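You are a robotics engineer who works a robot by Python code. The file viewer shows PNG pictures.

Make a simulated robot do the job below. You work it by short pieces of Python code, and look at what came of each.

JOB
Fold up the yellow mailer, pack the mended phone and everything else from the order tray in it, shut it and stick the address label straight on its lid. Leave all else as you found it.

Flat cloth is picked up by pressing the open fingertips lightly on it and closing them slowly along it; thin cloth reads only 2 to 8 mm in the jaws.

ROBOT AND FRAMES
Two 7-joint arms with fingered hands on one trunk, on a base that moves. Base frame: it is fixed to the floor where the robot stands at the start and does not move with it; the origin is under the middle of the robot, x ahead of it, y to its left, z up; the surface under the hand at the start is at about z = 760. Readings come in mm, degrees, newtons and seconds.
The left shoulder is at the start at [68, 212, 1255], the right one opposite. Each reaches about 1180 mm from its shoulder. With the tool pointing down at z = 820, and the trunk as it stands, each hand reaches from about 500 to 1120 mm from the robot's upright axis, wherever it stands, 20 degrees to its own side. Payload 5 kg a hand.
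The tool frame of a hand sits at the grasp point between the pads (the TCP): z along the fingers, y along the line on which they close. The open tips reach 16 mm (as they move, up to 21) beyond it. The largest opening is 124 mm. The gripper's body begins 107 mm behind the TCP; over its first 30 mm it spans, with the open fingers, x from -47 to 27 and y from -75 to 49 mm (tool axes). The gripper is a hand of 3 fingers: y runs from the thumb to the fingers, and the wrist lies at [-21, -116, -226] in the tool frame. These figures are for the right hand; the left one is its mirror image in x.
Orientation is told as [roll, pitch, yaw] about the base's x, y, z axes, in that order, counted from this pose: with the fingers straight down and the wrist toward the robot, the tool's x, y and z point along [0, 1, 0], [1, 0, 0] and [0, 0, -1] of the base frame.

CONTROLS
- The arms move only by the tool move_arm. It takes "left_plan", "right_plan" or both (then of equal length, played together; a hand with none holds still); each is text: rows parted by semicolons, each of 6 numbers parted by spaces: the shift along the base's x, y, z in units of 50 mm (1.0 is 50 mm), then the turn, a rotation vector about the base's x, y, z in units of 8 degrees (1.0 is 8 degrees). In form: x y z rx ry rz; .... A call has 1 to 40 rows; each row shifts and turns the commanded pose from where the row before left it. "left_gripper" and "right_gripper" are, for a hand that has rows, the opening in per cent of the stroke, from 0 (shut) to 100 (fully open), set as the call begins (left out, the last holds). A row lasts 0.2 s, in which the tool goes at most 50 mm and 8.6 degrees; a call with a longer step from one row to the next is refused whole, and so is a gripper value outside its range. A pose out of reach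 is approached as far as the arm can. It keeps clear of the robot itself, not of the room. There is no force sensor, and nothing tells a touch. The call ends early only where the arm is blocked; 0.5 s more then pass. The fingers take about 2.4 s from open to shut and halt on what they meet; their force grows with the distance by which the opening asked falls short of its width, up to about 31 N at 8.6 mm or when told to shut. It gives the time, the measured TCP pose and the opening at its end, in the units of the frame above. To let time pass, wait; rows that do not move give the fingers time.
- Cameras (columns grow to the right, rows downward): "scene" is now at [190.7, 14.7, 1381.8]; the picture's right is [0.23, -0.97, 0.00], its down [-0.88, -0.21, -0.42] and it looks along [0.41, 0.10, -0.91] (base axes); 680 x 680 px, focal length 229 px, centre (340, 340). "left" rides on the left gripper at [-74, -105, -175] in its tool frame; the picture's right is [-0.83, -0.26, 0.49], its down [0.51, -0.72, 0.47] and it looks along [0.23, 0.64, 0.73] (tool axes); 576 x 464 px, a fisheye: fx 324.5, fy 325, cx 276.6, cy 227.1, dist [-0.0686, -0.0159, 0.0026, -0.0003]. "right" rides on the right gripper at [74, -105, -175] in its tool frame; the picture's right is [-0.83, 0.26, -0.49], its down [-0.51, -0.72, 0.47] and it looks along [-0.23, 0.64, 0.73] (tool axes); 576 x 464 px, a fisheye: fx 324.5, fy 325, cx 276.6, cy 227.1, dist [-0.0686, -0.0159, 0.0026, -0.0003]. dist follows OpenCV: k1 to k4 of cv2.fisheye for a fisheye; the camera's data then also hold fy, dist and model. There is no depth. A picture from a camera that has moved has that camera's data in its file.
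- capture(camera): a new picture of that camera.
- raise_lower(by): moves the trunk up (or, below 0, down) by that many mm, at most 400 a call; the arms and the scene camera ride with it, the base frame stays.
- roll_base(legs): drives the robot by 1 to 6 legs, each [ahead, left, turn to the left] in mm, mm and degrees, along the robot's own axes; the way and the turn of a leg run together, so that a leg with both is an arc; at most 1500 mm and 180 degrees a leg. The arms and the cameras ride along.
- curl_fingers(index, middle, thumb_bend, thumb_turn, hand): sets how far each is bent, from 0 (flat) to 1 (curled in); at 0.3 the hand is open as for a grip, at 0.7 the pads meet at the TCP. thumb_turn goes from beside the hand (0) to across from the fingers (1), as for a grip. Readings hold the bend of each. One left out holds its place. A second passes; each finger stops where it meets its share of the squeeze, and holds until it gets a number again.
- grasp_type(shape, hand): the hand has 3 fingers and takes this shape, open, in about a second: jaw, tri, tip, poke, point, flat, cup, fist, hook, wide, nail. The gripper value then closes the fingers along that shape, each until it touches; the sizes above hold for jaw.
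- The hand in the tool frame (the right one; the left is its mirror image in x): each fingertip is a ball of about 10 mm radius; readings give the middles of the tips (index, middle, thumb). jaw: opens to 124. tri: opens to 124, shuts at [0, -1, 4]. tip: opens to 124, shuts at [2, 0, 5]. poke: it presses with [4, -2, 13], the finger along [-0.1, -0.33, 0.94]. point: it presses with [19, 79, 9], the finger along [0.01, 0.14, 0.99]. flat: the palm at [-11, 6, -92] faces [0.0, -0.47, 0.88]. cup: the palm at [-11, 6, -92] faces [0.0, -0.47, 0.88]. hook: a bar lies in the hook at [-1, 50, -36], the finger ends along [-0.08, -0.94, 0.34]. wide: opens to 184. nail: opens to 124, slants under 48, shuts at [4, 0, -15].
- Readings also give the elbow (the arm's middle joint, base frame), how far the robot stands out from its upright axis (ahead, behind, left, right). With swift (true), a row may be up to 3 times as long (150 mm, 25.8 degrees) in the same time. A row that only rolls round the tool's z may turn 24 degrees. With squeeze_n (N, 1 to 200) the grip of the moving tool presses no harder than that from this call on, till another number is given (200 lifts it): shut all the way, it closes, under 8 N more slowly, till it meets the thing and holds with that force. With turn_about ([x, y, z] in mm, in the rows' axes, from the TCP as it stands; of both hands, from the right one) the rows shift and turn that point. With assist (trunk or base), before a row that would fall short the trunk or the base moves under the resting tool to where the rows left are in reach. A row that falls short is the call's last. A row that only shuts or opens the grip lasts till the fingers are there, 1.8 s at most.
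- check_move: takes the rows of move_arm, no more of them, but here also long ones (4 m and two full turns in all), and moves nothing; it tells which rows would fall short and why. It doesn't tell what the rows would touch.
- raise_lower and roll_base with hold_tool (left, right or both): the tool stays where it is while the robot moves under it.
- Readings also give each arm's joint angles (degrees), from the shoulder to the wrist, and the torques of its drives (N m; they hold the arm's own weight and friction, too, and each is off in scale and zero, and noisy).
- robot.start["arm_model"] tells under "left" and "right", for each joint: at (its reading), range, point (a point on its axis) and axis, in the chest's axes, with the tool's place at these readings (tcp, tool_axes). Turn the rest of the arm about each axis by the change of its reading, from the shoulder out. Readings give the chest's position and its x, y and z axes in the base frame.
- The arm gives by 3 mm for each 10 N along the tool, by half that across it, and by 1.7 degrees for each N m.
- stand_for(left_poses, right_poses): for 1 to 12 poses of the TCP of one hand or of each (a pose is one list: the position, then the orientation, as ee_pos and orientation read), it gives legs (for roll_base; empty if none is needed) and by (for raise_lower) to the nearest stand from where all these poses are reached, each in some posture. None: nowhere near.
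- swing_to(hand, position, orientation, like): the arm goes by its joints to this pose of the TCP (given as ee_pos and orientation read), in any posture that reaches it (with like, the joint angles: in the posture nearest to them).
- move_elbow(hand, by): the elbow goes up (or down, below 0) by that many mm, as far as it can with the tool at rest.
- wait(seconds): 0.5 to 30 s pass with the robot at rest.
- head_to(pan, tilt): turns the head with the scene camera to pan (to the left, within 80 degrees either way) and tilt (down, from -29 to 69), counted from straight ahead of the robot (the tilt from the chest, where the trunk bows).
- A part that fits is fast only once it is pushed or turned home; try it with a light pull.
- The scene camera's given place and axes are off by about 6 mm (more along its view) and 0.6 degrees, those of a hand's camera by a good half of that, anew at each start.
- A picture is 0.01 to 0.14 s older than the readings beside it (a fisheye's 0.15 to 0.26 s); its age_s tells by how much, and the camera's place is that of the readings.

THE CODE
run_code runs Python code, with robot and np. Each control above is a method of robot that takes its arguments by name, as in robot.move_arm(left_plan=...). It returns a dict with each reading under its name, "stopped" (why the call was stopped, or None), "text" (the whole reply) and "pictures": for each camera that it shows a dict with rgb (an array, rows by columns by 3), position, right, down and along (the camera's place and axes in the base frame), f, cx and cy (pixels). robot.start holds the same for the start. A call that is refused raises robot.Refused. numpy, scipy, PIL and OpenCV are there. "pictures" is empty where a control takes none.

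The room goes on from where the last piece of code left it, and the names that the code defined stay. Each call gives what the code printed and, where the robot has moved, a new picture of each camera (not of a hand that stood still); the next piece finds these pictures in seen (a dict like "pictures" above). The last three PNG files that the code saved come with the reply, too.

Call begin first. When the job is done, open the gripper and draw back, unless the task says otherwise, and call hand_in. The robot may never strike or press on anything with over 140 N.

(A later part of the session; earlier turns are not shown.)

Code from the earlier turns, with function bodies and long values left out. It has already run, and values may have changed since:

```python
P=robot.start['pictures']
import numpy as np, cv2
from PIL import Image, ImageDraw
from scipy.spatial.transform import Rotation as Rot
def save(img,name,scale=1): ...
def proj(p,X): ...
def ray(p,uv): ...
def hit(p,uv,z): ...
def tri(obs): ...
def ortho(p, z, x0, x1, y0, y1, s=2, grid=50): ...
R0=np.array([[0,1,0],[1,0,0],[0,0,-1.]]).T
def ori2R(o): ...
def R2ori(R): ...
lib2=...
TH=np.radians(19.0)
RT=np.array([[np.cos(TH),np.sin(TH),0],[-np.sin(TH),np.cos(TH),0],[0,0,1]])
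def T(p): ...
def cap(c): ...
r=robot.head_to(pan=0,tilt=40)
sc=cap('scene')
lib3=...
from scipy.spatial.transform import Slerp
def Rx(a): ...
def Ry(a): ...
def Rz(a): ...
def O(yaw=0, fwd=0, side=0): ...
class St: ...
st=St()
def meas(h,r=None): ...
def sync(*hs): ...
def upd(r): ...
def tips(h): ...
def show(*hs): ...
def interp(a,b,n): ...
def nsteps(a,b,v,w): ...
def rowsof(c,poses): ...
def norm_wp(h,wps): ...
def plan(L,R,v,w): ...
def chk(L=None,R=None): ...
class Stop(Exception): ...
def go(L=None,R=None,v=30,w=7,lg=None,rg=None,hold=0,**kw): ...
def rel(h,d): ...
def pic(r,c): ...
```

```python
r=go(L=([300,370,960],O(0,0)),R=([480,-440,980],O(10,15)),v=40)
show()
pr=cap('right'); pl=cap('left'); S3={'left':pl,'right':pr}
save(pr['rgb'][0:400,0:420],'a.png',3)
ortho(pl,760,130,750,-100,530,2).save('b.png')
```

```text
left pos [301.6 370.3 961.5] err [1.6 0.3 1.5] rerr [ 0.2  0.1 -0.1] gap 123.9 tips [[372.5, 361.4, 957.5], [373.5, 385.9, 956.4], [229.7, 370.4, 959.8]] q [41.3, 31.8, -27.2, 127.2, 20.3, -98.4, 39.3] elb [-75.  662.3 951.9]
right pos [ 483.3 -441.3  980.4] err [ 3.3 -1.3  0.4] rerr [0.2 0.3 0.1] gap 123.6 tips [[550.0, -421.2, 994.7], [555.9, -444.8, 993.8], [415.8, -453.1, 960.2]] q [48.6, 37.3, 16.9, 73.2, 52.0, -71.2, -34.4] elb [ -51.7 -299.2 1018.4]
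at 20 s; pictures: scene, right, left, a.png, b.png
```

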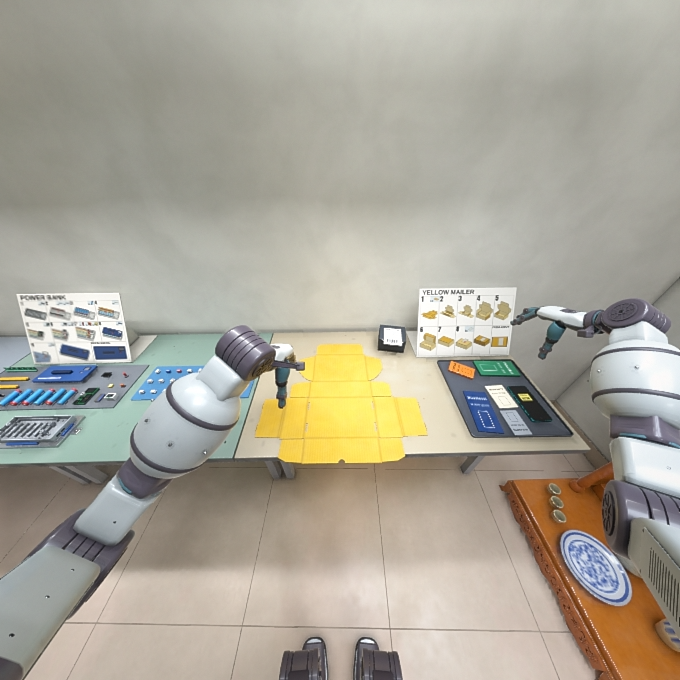

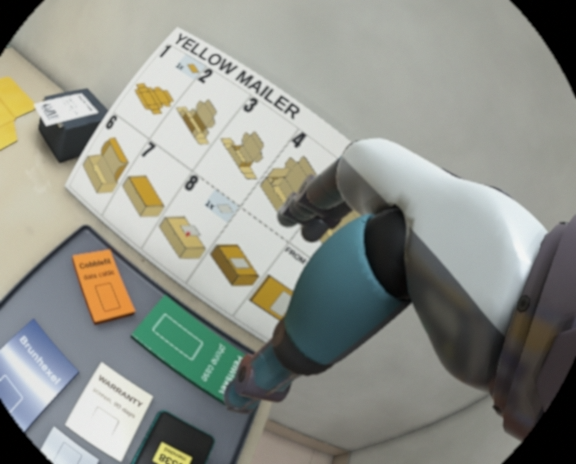

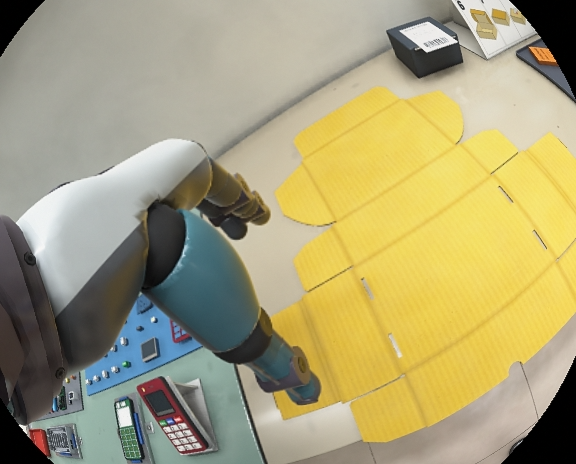

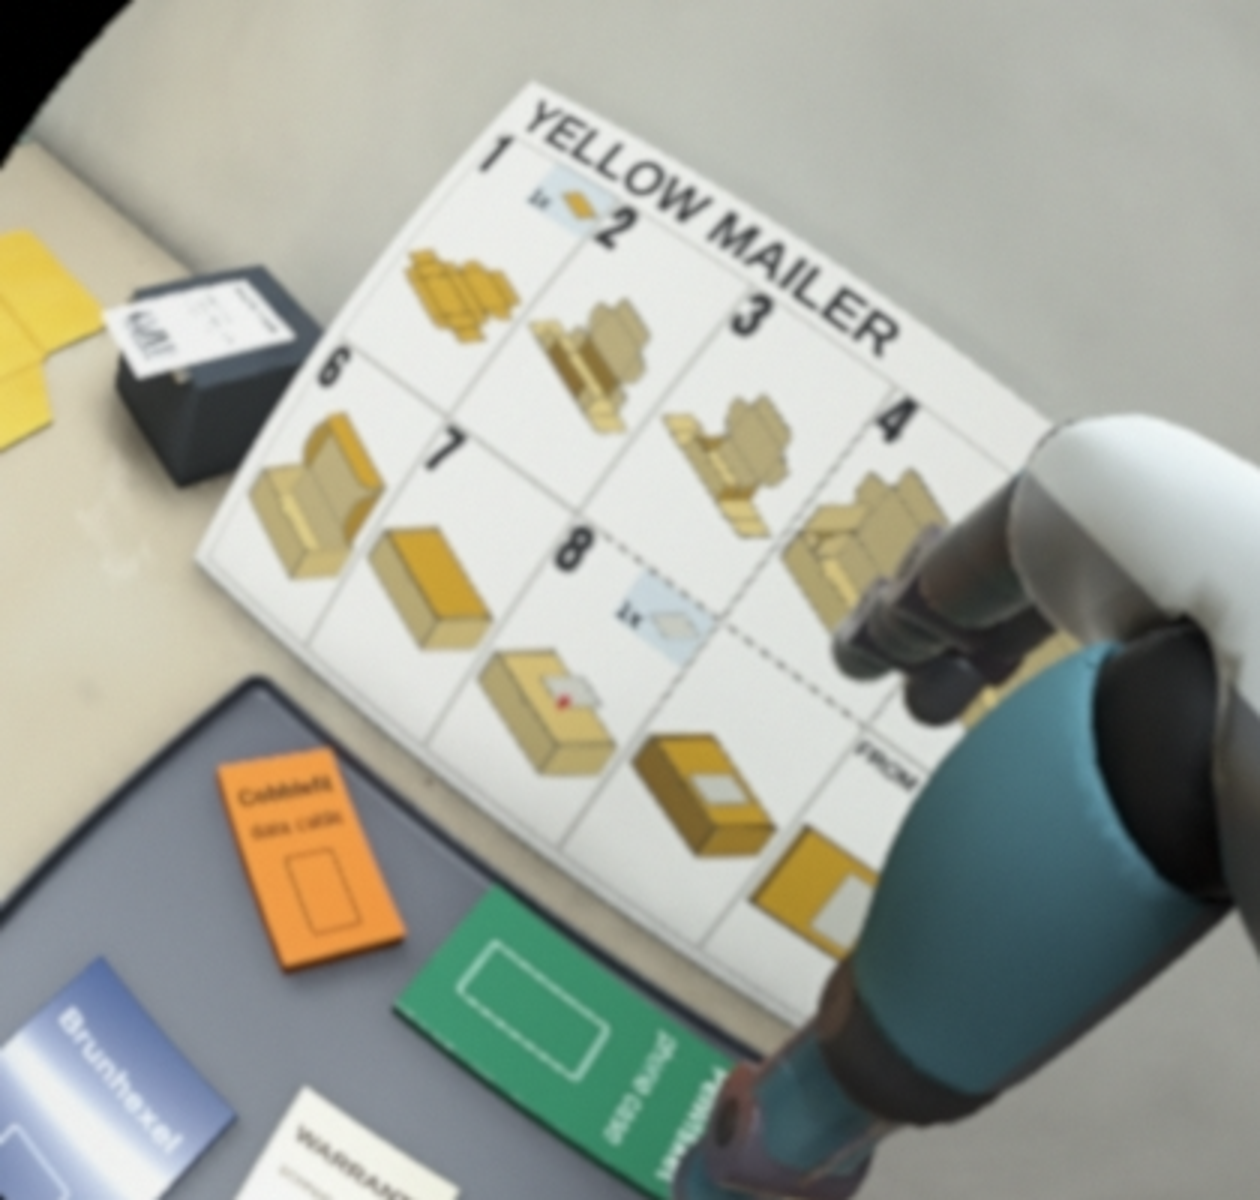

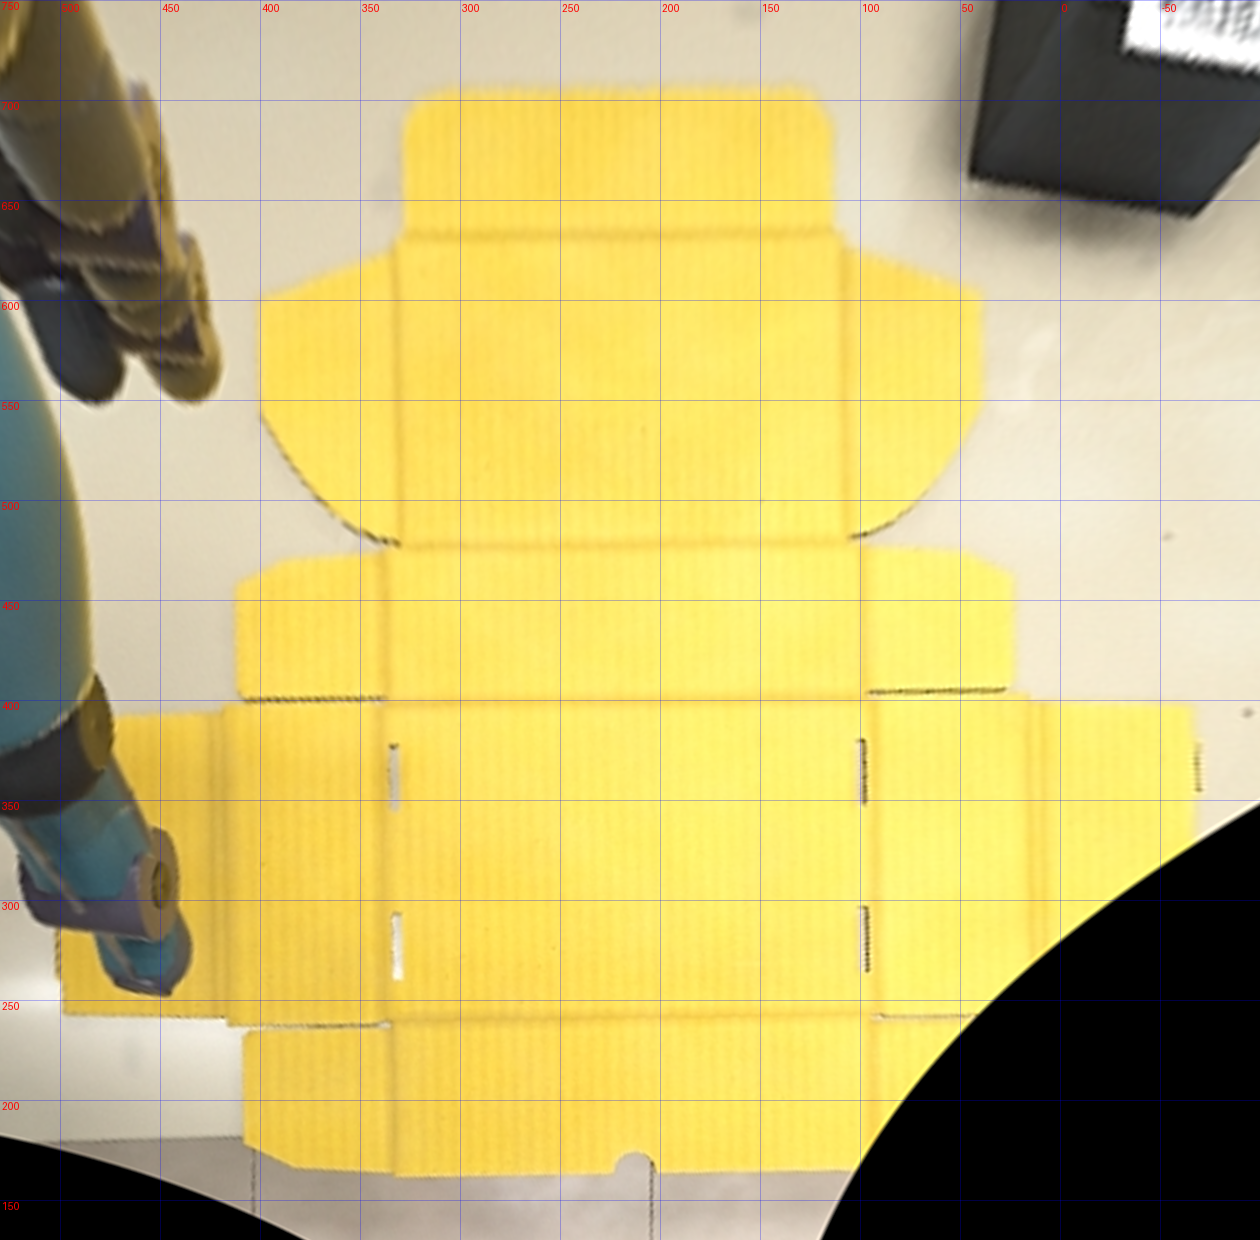

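```python
TV=[]
r=go(R=([490,-540,900],O(-10,15)),v=40); pr=cap('right'); TV.append(pr)
save(pr['rgb'][0:400,0:420],'a.png',3)
r=go(R=([350,-540,900],O(0,5)),v=40); pr=cap('right'); TV.append(pr)
ortho(pr,763,200,650,-600,-180,2.5).save('b.png')
show('right')
```

```text
right pos [ 351.  -540.9  898.6] err [ 1.  -0.9 -1.4] rerr [-0.3 -0.3  0.1] gap 123.6 tips [[421.7, -532.6, 901.3], [423.2, -556.9, 900.4], [280.1, -540.9, 889.8]] q [33.9, 41.7, 25.7, 75.7, 50.1, -72.2, -30.5] elb [-142.9 -327.5  994.1]
at 22 s; pictures: scene, right, a.png, b.png
```

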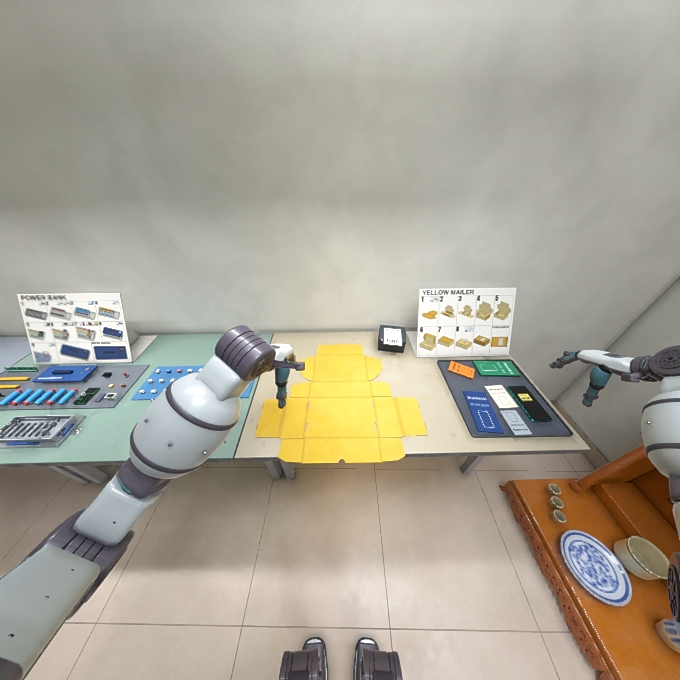

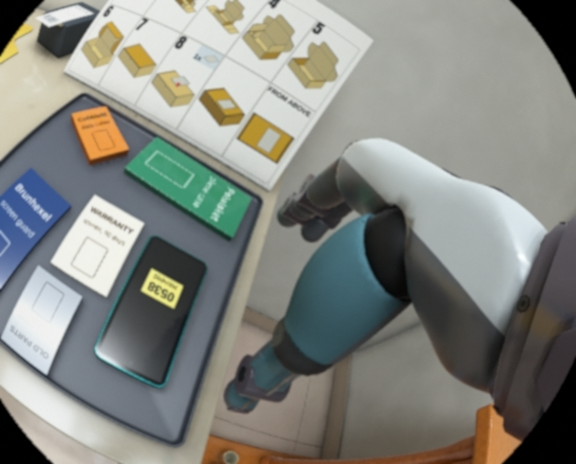

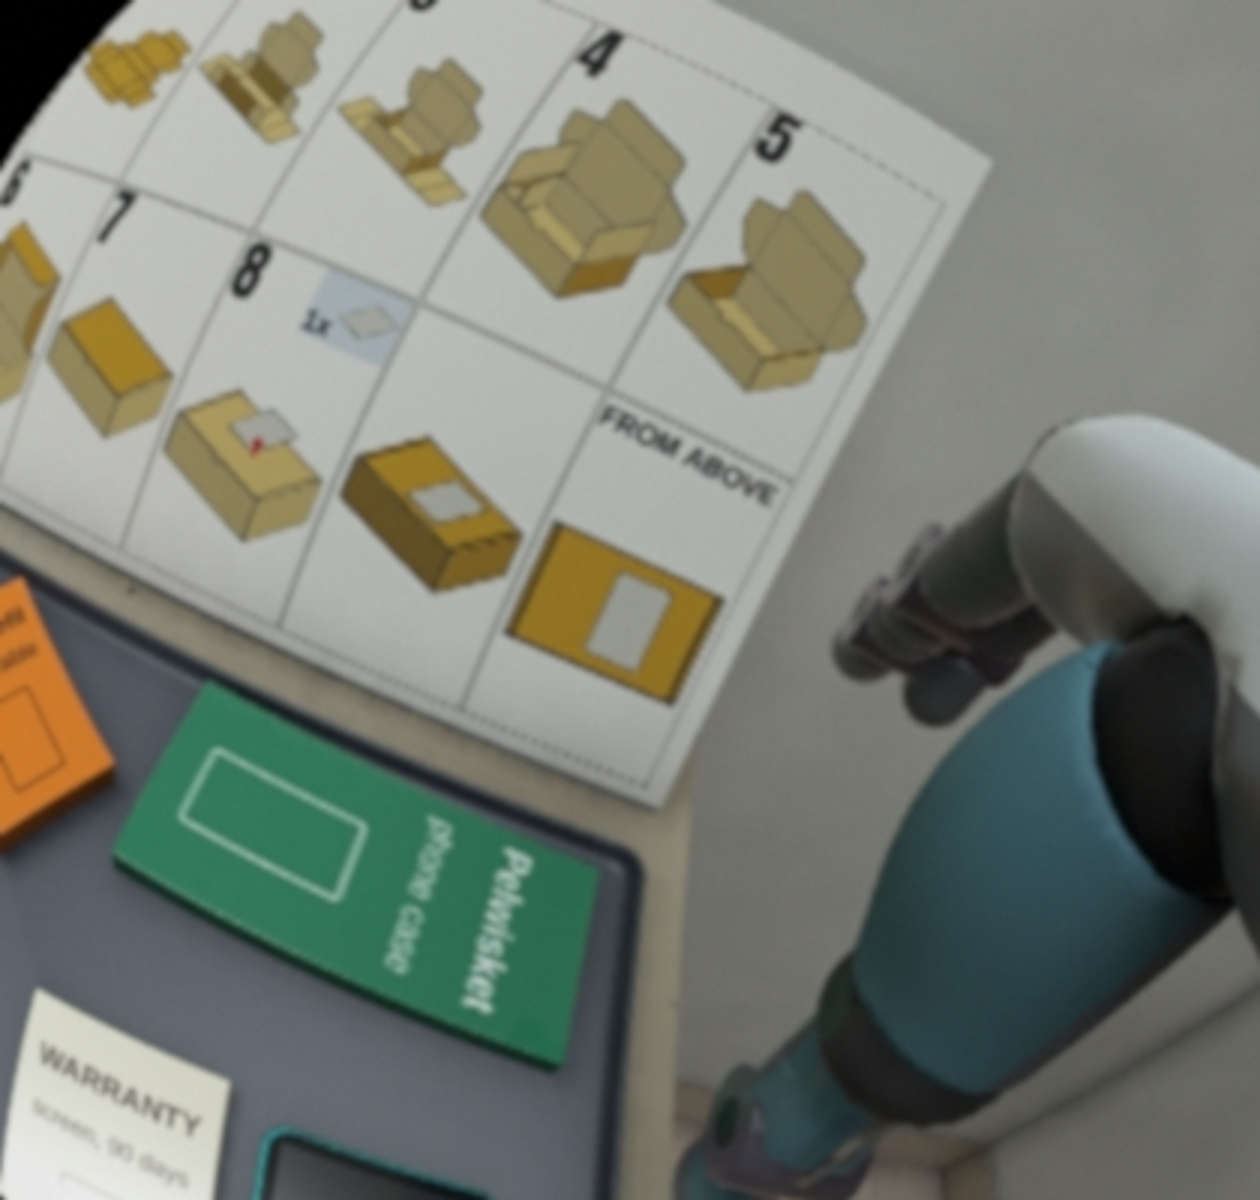

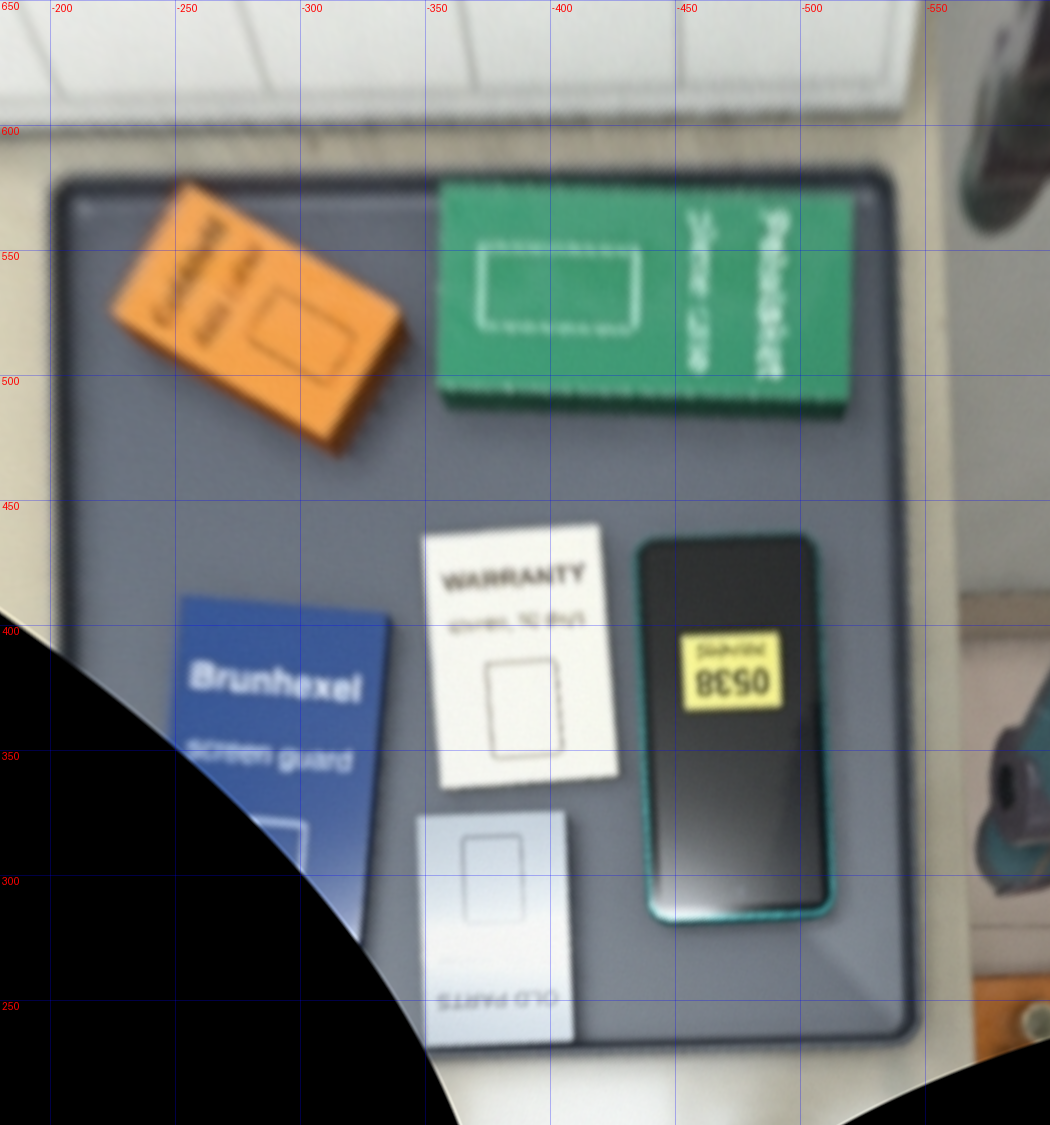

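```python
CV=[]
def grab(h):
    r=robot.wait(seconds=0.5); upd(r)
    p=cap(h); p['hand']=h; p['tool']=meas(h); return p
go(R=([330,-200,1000],O(0,5)),L=([280,560,1000],O(0,5)),v=45)
for pos,o in [([300,20,980],O(0,0)),([400,60,900],O(30,0)),([330,100,900],O(60,-5)),([260,80,870],O(0,10)),([480,0,930],O(45,-15)),([300,-20,860],O(20,10,15))]:
    go(R=(pos,O(0,0)*0+o),v=45); CV.append(grab('right'))
go(R=([330,-150,1000],O(0,5)),v=45)
for pos,o in [([300,20,980],O(0,0)),([400,60,900],O(-30,0)),([330,100,900],O(-60,-5)),([260,80,870],O(0,10)),([480,0,930],O(-45,-15)),([300,-20,860],O(-20,10,-15))]:
    pos=[pos[0],430-pos[1],pos[2]]
    go(L=(pos,o),v=45); CV.append(grab('left'))
go(L=([330,560,1000],O(0,5)),v=45)
show()
ims=[np.array(ortho(p,762,130,750,-100,530,0.55,grid=0)) for p in CV]
save(np.vstack([np.hstack(ims[i:i+4]) for i in(0,4,8)]),'a.png')
```

```text
left pos [ 331.5  561.  1003.3] err [1.5 1.  3.3] rerr [-0.1  0.  -0. ] gap 124.0 tips [[402.5, 552.2, 1005.7], [403.6, 576.7, 1004.6], [260.0, 561.0, 995.2]] q [32.5, 45.0, -5.5, 123.4, 35.5, -84.8, 26.9] elb [-146.1  760.4  999.7]
right pos [ 335.5 -149.6  998.1] err [ 5.5  0.4 -1.9] rerr [0.3 0.1 0. ] gap 123.9 tips [[406.1, -141.4, 1000.4], [407.7, -165.6, 999.2], [264.5, -149.5, 989.8]] q [32.7, 26.2, 7.5, 121.8, 27.1, -94.3, 7.6] elb [-130.5 -213.7  918.5]
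at 59 s; pictures: scene, right, left, a.png
```

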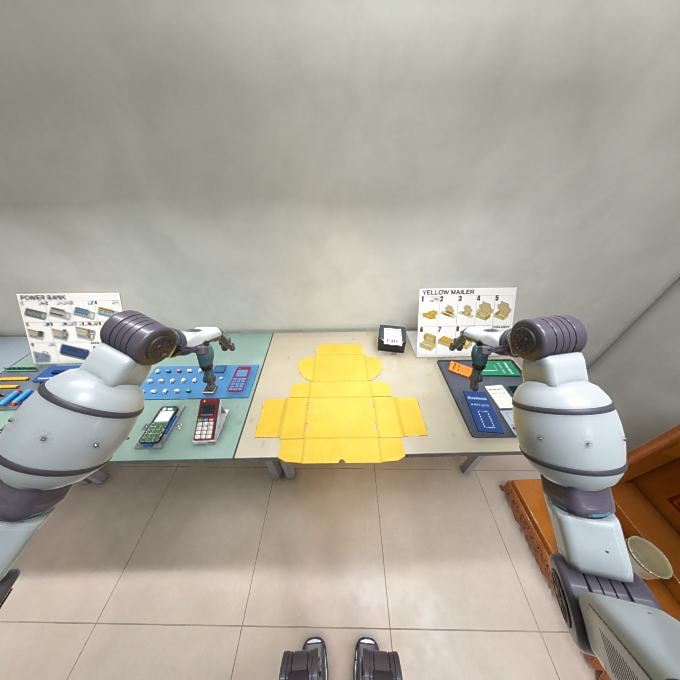

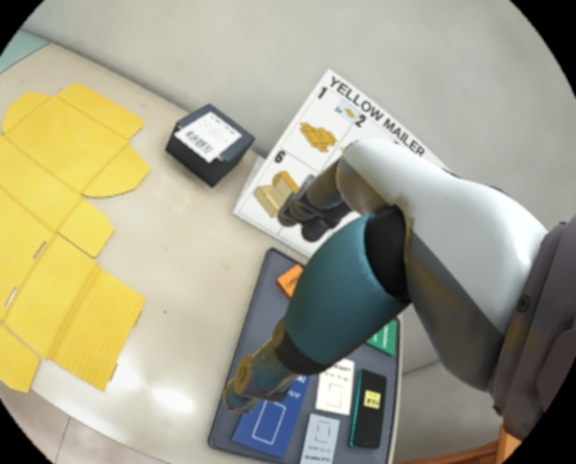

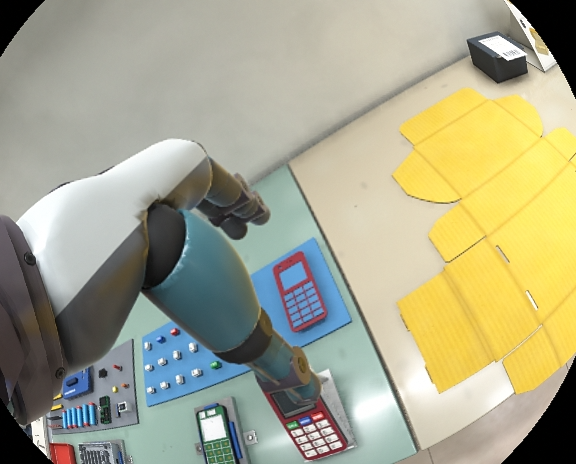

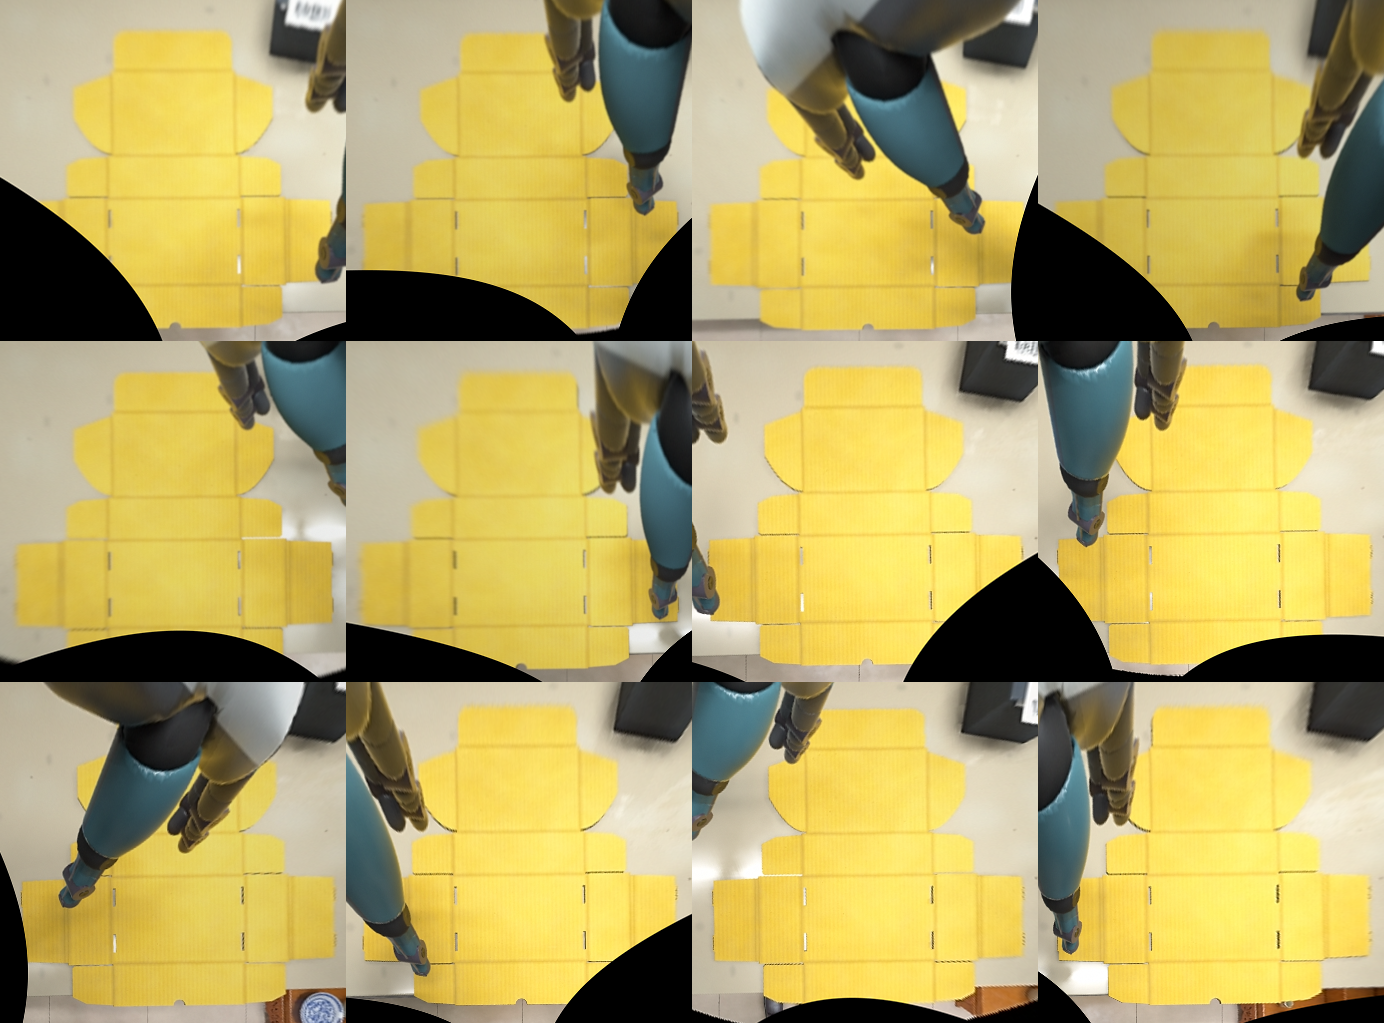

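```python
from scipy.optimize import least_squares
def yel(im):
    a=np.array(im).astype(np.float32); return ((a[...,0]+a[...,1])/2-a[...,2])/(a[...,0]+a[...,1]+30)*2
CAL={'left':np.zeros(6),'right':np.zeros(6),'scene':np.zeros(6)}
def fix(p,c):
    q=dict(p); M=np.array([p['right'],p['down'],p['along']]).T
    M2=M@Rot.from_rotvec(np.radians(c[3:])).as_matrix()
    q['position']=p['position']+M@c[:3]; q['right'],q['down'],q['along']=M2.T
    return q
sc0=T(P['scene']); sc0['hand']='scene'; sc['hand']='scene'
sc2=T(seen['scene']); sc2['hand']='scene'
VW=CV+[sc0,sc2]
F0=np.array([(700,322),(700,120),(630,332),(630,110),(602,400),(604,39),(480,333),(482,102),(465,408),(468,28),(394,500),(399,-66),(243,498),(247,-68),(360,333),(364,98),(277,332),(281,97),(168,212),(175,402),(180,25),(400,412),(404,20),(240,412),(243,20)],float)
zp=762.;Fp=F0.copy()
for it in range(3):
    obs=[]
    for j,f in enumerate(Fp):
        pats=[]
        for p in VW:
            im=ortho(fix(p,CAL[p['hand']]),zp,f[0]-32,f[0]+32.01,f[1]-32,f[1]+32.01,2,0)
            a=np.array(im); ok=(a.max(-1)[12:-12,12:-12]<70).mean()<0.02
            pats.append(cv2.GaussianBlur(yel(im),(0,0),2) if ok else None)
        good=[i for i,x in enumerate(pats) if x is not None]
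        if len(good)<4: continue
        ref=np.median([pats[i] for i in good],0).astype(np.float32)[20:-20,20:-20]
        for i in good:
            m=cv2.matchTemplate(pats[i],ref,cv2.TM_CCOEFF_NORMED); _,mx,_,(cx,cy)=cv2.minMaxLoc(m)
            if mx<0.9 or min(cx,cy)<1 or max(cx,cy)>=m.shape[0]-1: continue
            dx=0.5*(m[cy,cx-1]-m[cy,cx+1])/(m[cy,cx-1]-2*mx+m[cy,cx+1]); dy=0.5*(m[cy-1,cx]-m[cy+1,cx])/(m[cy-1,cx]-2*mx+m[cy+1,cx])
            X=np.array([f[0]-(cy+dy-20)/2,f[1]-(cx+dx-20)/2,zp])
            obs.append((i,j,proj(fix(VW[i],CAL[VW[i]['hand']]),X)))
    def res(x):
        c={'left':x[:6],'right':x[6:12],'scene':x[12:18]}; z=x[18]; F=x[19:].reshape(-1,2)
        V=[fix(p,c[p['hand']]) for p in VW]
        o=[proj(V[i],[F[j,0],F[j,1],z])-uv for i,j,uv in obs]
        return np.concatenate([np.ravel(o),x[:3]/4,x[3:6]/.4,x[6:9]/4,x[9:12]/.4,x[12:15]/6,x[15:18]/.6,(F-Fp).ravel()/100])
    s=least_squares(res,np.r_[CAL['left'],CAL['right'],CAL['scene'],zp,Fp.ravel()],loss='soft_l1',f_scale=0.7)
    x=s.x; CAL={'left':x[:6],'right':x[6:12],'scene':x[12:18]}; zp=x[18]; Fp=x[19:].reshape(-1,2)
    e=s.fun[:2*len(obs)].reshape(-1,2)
    print(len(obs),np.sqrt((e**2).mean()),zp,{k:np.round(v,2).tolist() for k,v in CAL.items()})
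for i in range(len(VW)):
    ee=np.array([e[k] for k,o in enumerate(obs) if o[0]==i]); print(i,len(ee),ee.mean(0),ee.std(0))
ims=[np.array(ortho(fix(p,CAL[p['hand']]),zp,130,750,-100,530,2,grid=0)).astype(float) for p in CV]
A=np.array(ims); A[A.max(-1)<110]=np.nan
med=np.nan_to_num(np.nanmedian(A,0)).astype(np.uint8)
im=Image.fromarray(med); d=ImageDraw.Draw(im,'RGBA')
for x in range(150,751,50): d.line([(0,(750-x)*2),(1260,(750-x)*2)],fill=(0,0,255,60)); d.text((2,(750-x)*2),str(x),fill='red')
for y in range(-100,531,50): d.line([((530-y)*2,0),((530-y)*2,1240)],fill=(0,0,255,60)); d.text(((530-y)*2,2),str(y),fill='red')
im.save('a.png')
```

```text
214 0.5151671628341571 762.675034595958 {'left': [3.02, 3.89, -6.54, 0.11, 0.29, 0.03], 'right': [1.71, -1.02, -0.77, -0.15, 0.17, -0.3], 'scene': [0.67, 2.75, 1.93, -0.25, -0.15, -0.12]}
245 0.4302163385910779 762.9816736624344 {'left': [3.16, 3.19, -7.17, 0.04, 0.28, 0.05], 'right': [1.53, -1.04, -0.74, -0.12, 0.2, -0.32], 'scene': [0.5, 2.73, 1.99, -0.27, -0.14, -0.13]}
246 0.4286957604291246 762.9794627318048 {'left': [3.06, 3.19, -7.17, 0.04, 0.29, 0.06], 'right': [1.55, -1.15, -0.75, -0.12, 0.2, -0.33], 'scene': [0.49, 2.74, 1.97, -0.26, -0.14, -0.13]}
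0 19 [ 0.1 -0.2] [0.4 0.3]
1 12 [ 0.4 -0.4] [0.3 0.3]
2 16 [0.3 0.3] [0.4 0.3]
3 14 [-0.2 -0.1] [0.2 0.1]
4 20 [-0.3  0.2] [0.3 0.3]
5 15 [-0.1  0.2] [0.3 0.2]
6 22 [-0.5 -0.2] [0.7 0.4]
7 15 [0.2 0.4] [0.2 0.3]
8 15 [-0.1 -0.3] [0.4 0.5]
9 17 [0.  0.2] [0.5 0.6]
10 19 [-0.1 -0.2] [0.4 0.3]
11 19 [0.3 0.2] [0.3 0.3]
12 21 [0.  0.1] [0.3 0.1]
13 22 [ 0.  -0.1] [0.1 0.4]
code10:46: RuntimeWarning: All-NaN slice encountered
  med=np.nan_to_num(np.nanmedian(A,0)).astype(np.uint8)
at 59 s; pictures: a.png
```

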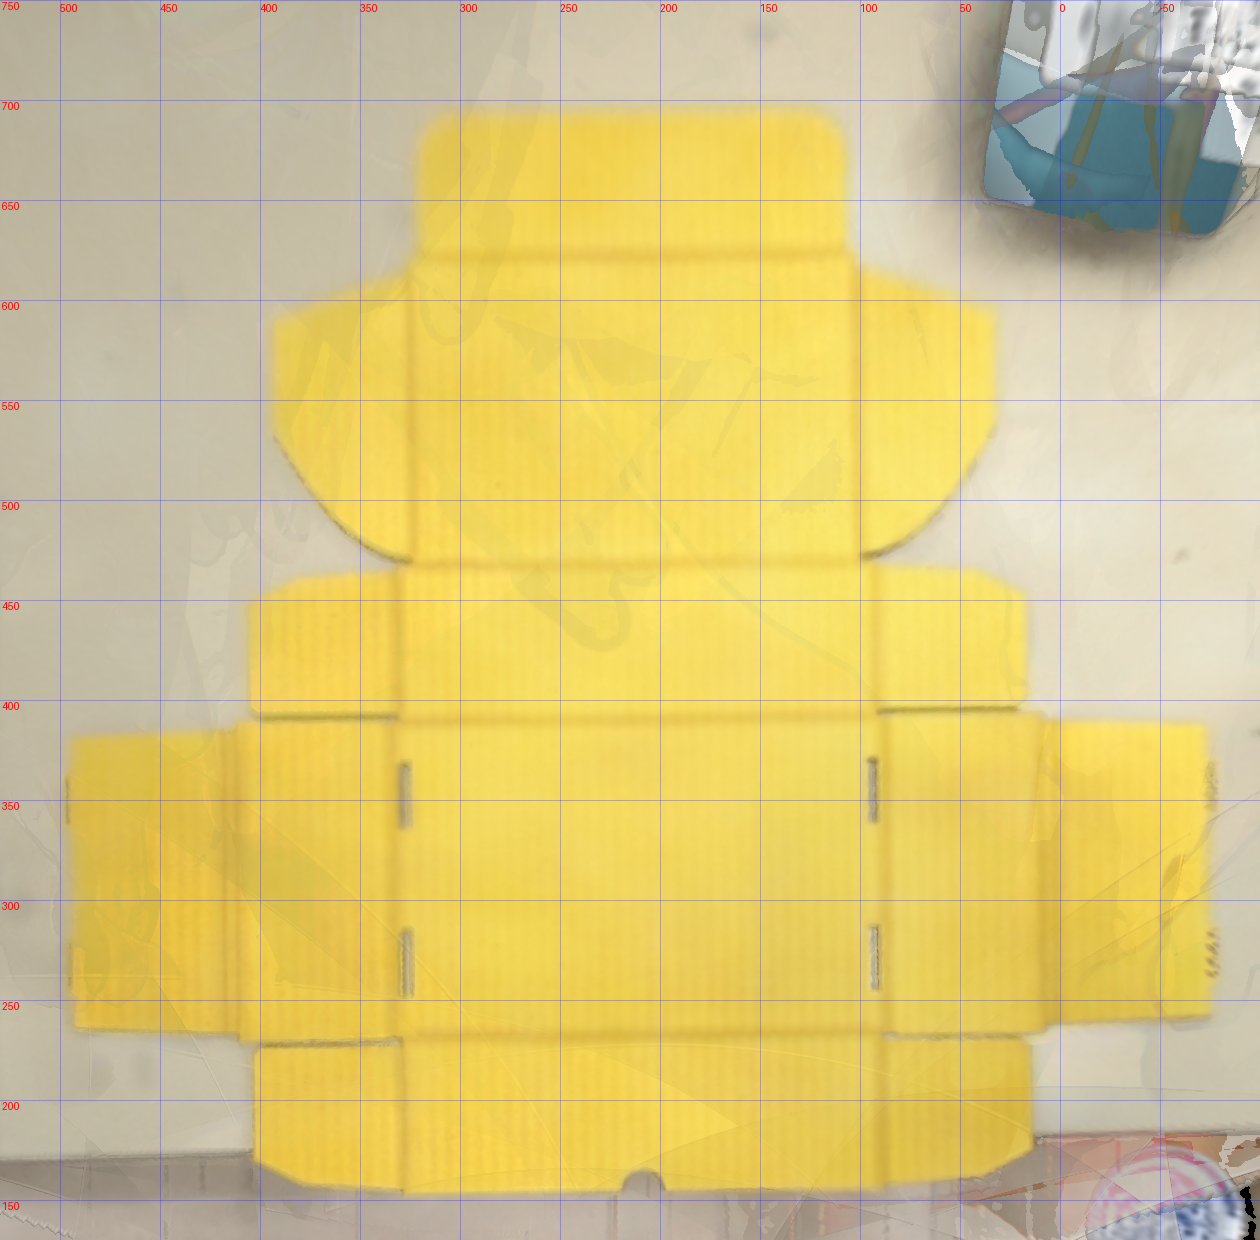

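```python
open('lib.py','a').write('''
CAL=%r
CAL={k:np.array(v) for k,v in CAL.items()}
def fix(p,c):
    q=dict(p); M=np.array([p['right'],p['down'],p['along']]).T
    M2=M@Rot.from_rotvec(np.radians(c[3:])).as_matrix()
    q['position']=p['position']+M@c[:3]; q['right'],q['down'],q['along']=M2.T
    return q
def cap(c): return fix(T(robot.capture(camera=c)['pictures'][c]),CAL[c])
def sn(c): return fix(T(seen[c]),CAL[c])
'''%{k:np.round(v,3).tolist() for k,v in CAL.items()})
exec(open('lib.py').read().split('CAL=',1)[1].join(['CAL=','']))
sync()
go(R=([330,100,1050],O(0,0)),L=([250,330,1000],O(-60,30)),v=40)
show()
for i in range(3):
    go(R=rel('right',[0,0,0])); print(meas('right')[0]-st.cmd['right'][0])
FK={}
for b in [0,0.1,0.2,0.3,0.4,0.5,0.6,0.7,0.8,0.9,1.0]:
    r=upd(robot.curl_fingers(index=b,middle=b,thumb_bend=0.1,thumb_turn=0.97,hand='right')); print(b,r['right_bend'],r['right_fingertips'])
r=upd(robot.curl_fingers(index=0.1,middle=0.1,hand='right'))
for b in [0,0.2,0.4,0.5,0.6,0.7,0.8,1.0]:
    r=upd(robot.curl_fingers(thumb_bend=b,thumb_turn=1,hand='right')); print(b,r['right_bend'],r['right_fingertips'][2])
for t in [0.75,0.5,0.25,0]:
  for b in [0,0.3,0.7]:
    r=upd(robot.curl_fingers(thumb_bend=b,thumb_turn=t,hand='right')); print(b,t,r['right_bend'],r['right_fingertips'][2])
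```

```text
left pos [251.5 328.1 999.4] err [ 1.5 -1.9 -0.6] rerr [ 0.3 -0.   0.2] gap 124.0 tips [[275.7, 268.8, 1031.3], [297.6, 279.9, 1030.8], [220.7, 381.3, 962.1]] q [25.6, 43.3, -12.8, 126.7, 76.7, -52.5, -27.4] elb [-185.4  746.2  976.1]
right pos [ 324.5  100.  1050.5] err [-5.5 -0.   0.5] rerr [-0.5  0.1 -0.1] gap 123.9 tips [[395.1, 108.0, 1046.5], [396.5, 83.7, 1045.5], [253.1, 100.2, 1048.4]] q [48.2, 13.8, -20.4, 125.3, 11.0, -113.7, 26.4] elb [  -3.3 -100.4  936.7]
[-4.4  0.5  1. ]
[-4.5  0.5  0.9]
[-4.4  0.6  0.9]
0 [0.15, 0.06, 0.19, 0.93] [[13.4, 99.5, -11.0], [-15.1, 120.9, -15.8], [6.8, -88.6, -4.0]]
0.1 [0.1, 0.1, 0.17, 0.96] [[12.9, 105.9, -16.5], [-15.1, 114.6, -9.1], [6.6, -91.0, -5.9]]
0.2 [0.2, 0.2, 0.08, 0.96] [[11.5, 90.6, -5.4], [-15.9, 92.7, 0.8], [6.6, -91.0, -5.9]]
0.3 [0.32, 0.3, 0.02, 0.93] [[7.2, 66.1, 4.6], [-16.1, 71.7, 4.7], [6.6, -91.0, -5.9]]
0.4 [0.31, 0.4, 0.04, 0.95] [[9.2, 69.3, 3.2], [-14.5, 56.9, 5.1], [6.6, -91.0, -5.9]]
0.5 [0.35, 0.5, 0.06, 0.96] [[9.5, 62.2, 6.8], [-14.7, 41.1, 5.0], [6.6, -91.0, -5.9]]
0.6 [0.6, 0.6, 0.02, 0.94] [[9.9, 26.6, 4.5], [-14.8, 24.9, 5.2], [6.6, -91.0, -5.9]]
0.7 [0.7, 0.7, 0.02, 0.94] [[9.1, 10.4, 5.3], [-15.1, 10.3, 4.1], [6.6, -91.0, -5.9]]
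0.8 [0.76, 0.79, 0.04, 0.95] [[8.1, -6.6, -7.1], [-14.3, -10.1, -17.3], [6.6, -91.0, -5.9]]
0.9 [0.85, 0.9, 0.06, 0.96] [[7.7, -19.5, -31.0], [-13.9, -17.3, -46.2], [6.6, -91.0, -5.9]]
1.0 [0.93, 1.0, 0.06, 0.96] [[7.2, -17.2, -54.9], [-13.7, -8.5, -68.6], [6.6, -91.0, -5.9]]
0 [0.36, 0.38, 0.03, 0.95] [2.7, -94.8, -8.2]
0.2 [0.21, 0.2, 0.22, 0.97] [-0.1, -81.8, -1.8]
0.4 [0.11, 0.1, 0.15, 1.0] [0.3, -70.0, 2.6]
0.5 [0.11, 0.1, 0.15, 1.0] [0.1, -63.3, 3.7]
0.6 [0.11, 0.1, 0.18, 1.0] [-4.6, -50.4, 6.7]
0.7 [0.11, 0.1, 0.16, 1.0] [-3.6, -29.7, 7.8]
0.8 [0.11, 0.1, 0.87, 1.0] [-1.0, -15.0, 5.7]
1.0 [0.11, 0.1, 1.0, 0.74] [15.1, 33.1, -22.4]
0 0.75 [0.11, 0.1, 0.32, 0.7] [40.5, -47.5, 3.3]
0.3 0.75 [0.11, 0.1, 0.32, 0.75] [47.0, -74.4, -4.0]
0.7 0.75 [0.11, 0.1, 0.18, 0.8] [41.3, -32.0, 4.1]
0 0.5 [0.11, 0.1, 0.05, 0.62] [69.9, -94.6, -26.1]
0.3 0.5 [0.11, 0.1, 0.31, 0.51] [88.2, -69.0, -25.1]
0.7 0.5 [0.11, 0.1, 0.35, 0.44] [76.7, -19.2, -12.8]
0 0.25 [0.11, 0.1, 0.01, 0.22] [117.3, -76.2, -70.9]
0.3 0.25 [0.11, 0.1, 0.28, 0.24] [119.8, -52.8, -57.8]
0.7 0.25 [0.11, 0.1, 0.72, 0.25] [101.4, -0.3, -41.2]
0 0 [0.11, 0.1, 0.02, 0.07] [130.6, -61.4, -100.3]
0.3 0 [0.11, 0.1, 0.34, 0.04] [133.8, -34.0, -97.8]
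0.7 0 [0.11, 0.1, 0.33, 0.13] [117.0, 14.2, -77.0]
at 100 s; pictures: scene, right, left
```

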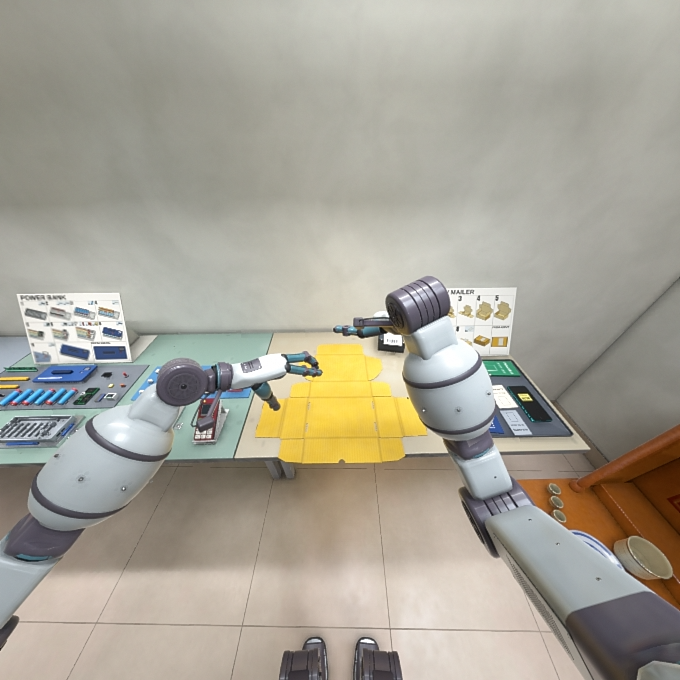

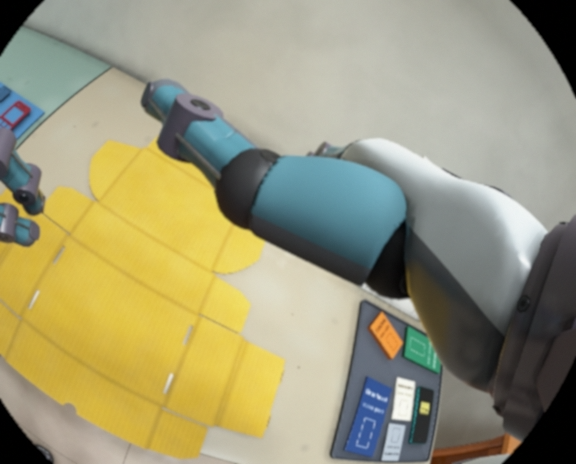

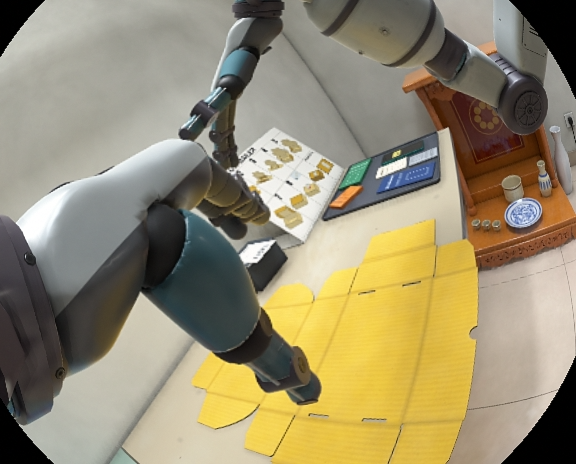

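```python
upd(robot.grasp_type(shape='jaw',hand='right'))
go(R=rel('right',[0,0,0])); sync('right')
go(R=([260,150,900],O(0,10)),v=30)
def sideview(p,h,s=2.5):
    tp,R=meas(h)
    ys=np.arange(-130,160,1/s); zs=np.arange(-200,40,1/s)
    X=tp+ys[None,:,None]*R[:,1]*-1*-1+zs[:,None,None]*R[:,2]
    uv=proj(p,X).astype(np.float32)
    im=Image.fromarray(cv2.remap(p['rgb'],uv[...,0],uv[...,1],cv2.INTER_CUBIC)); d=ImageDraw.Draw(im,'RGBA')
    for y in range(-100,160,50): d.line([((y+130)*s,0),((y+130)*s,im.height)],fill=(0,0,255,90)); d.text(((y+130)*s+2,2),str(y),fill='red')
    for z in range(-200,40,50): d.line([(0,(z+200)*s),(im.width,(z+200)*s)],fill=(0,0,255,90)); d.text((2,(z+200)*s+2),str(z),fill='red')
    for t in st.r[h+'_fingertips']: d.ellipse([((t[1]+120)*s,(t[2]+190)*s),((t[1]+140)*s,(t[2]+210)*s)],outline='red')
    return np.array(im)
ims=[]
for sh,g in [('jaw',None),('jaw',0),('nail',30),('nail',0),('poke',None),('point',None),('flat',None),('hook',None)]:
    upd(robot.grasp_type(shape=sh,hand='right'))
    if g is not None: go(R=rel('right',[0,0,0]),rg=g,hold=8)
    upd(robot.wait(seconds=0.7))
    print(sh,g,st.r['right_fingertips'],st.r['right_bend'],st.r['right_finger_gap'])
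    ims.append(sideview(cap('left'),'right',2))
save(np.vstack([np.hstack(ims[:2]),np.hstack(ims[2:4])]),'a.png')
save(np.vstack([np.hstack(ims[4:6]),np.hstack(ims[6:8])]),'b.png')
show()
```

```text
jaw None [[9.6, 70.7, 3.9], [-15.2, 71.9, 5.8], [-0.6, -71.8, 1.7]] [0.3, 0.3, 0.23, 0.97] 121.8
jaw 0 [[10.0, 5.1, 4.8], [-14.3, 1.9, 3.1], [0.1, -5.0, 1.7]] [0.71, 0.72, 0.72, 1.0] 0.0
nail 30 [[3.8, 29.6, -15.4], [-13.1, -5.8, -57.4], [3.6, -29.1, -16.3]] [0.69, 0.93, 0.5, 1.0] 37.6
nail 0 [[7.3, 5.2, -14.3], [-12.1, -3.2, -68.7], [1.9, -9.7, -16.9]] [0.76, 1.0, 0.55, 1.0] 0.1
poke None [[5.3, -0.2, 3.3], [-12.7, -5.3, -54.9], [8.1, -5.2, -49.1]] [0.71, 0.93, 1.0, 1.0] 0.1
point None [[17.7, 76.3, -0.1], [-14.0, -7.4, -69.2], [23.2, 36.9, -33.1]] [0.28, 1.0, 0.99, 0.86] 119.0
flat None [[17.1, 118.4, -30.6], [-15.0, 131.0, -24.1], [51.3, 68.7, -57.9]] [0.01, 0.0, 0.71, 0.0] 119.0
hook None [[11.7, 42.0, -19.8], [-13.7, 46.2, -11.9], [62.2, 59.5, -51.6]] [0.59, 0.52, 0.77, 0.13] 40.0
left pos [ 249.7  329.3 1000.5] err [-0.3 -0.7  0.5] rerr [ 0.1 -0.   0.2] gap 124.0 tips [[274.0, 270.2, 1032.5], [295.9, 281.2, 1032.0], [218.8, 382.4, 963.1]] q [25.6, 43.3, -12.8, 126.7, 76.8, -52.5, -27.3] elb [-184.9  746.2  973.9]
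right pos [261.3 148.5 902.8] err [ 1.3 -1.5  2.8] rerr [ 0.1 -0.1  0.2] gap 40.0 tips [[299.1, 160.3, 929.7], [304.7, 135.0, 922.6], [310.6, 210.8, 964.1]] q [26.7, 18.0, -30.9, 130.4, -6.2, -88.6, 34.8] elb [-171.4 -127.7  873.4]
at 132 s; pictures: scene, right, a.png, b.png
```

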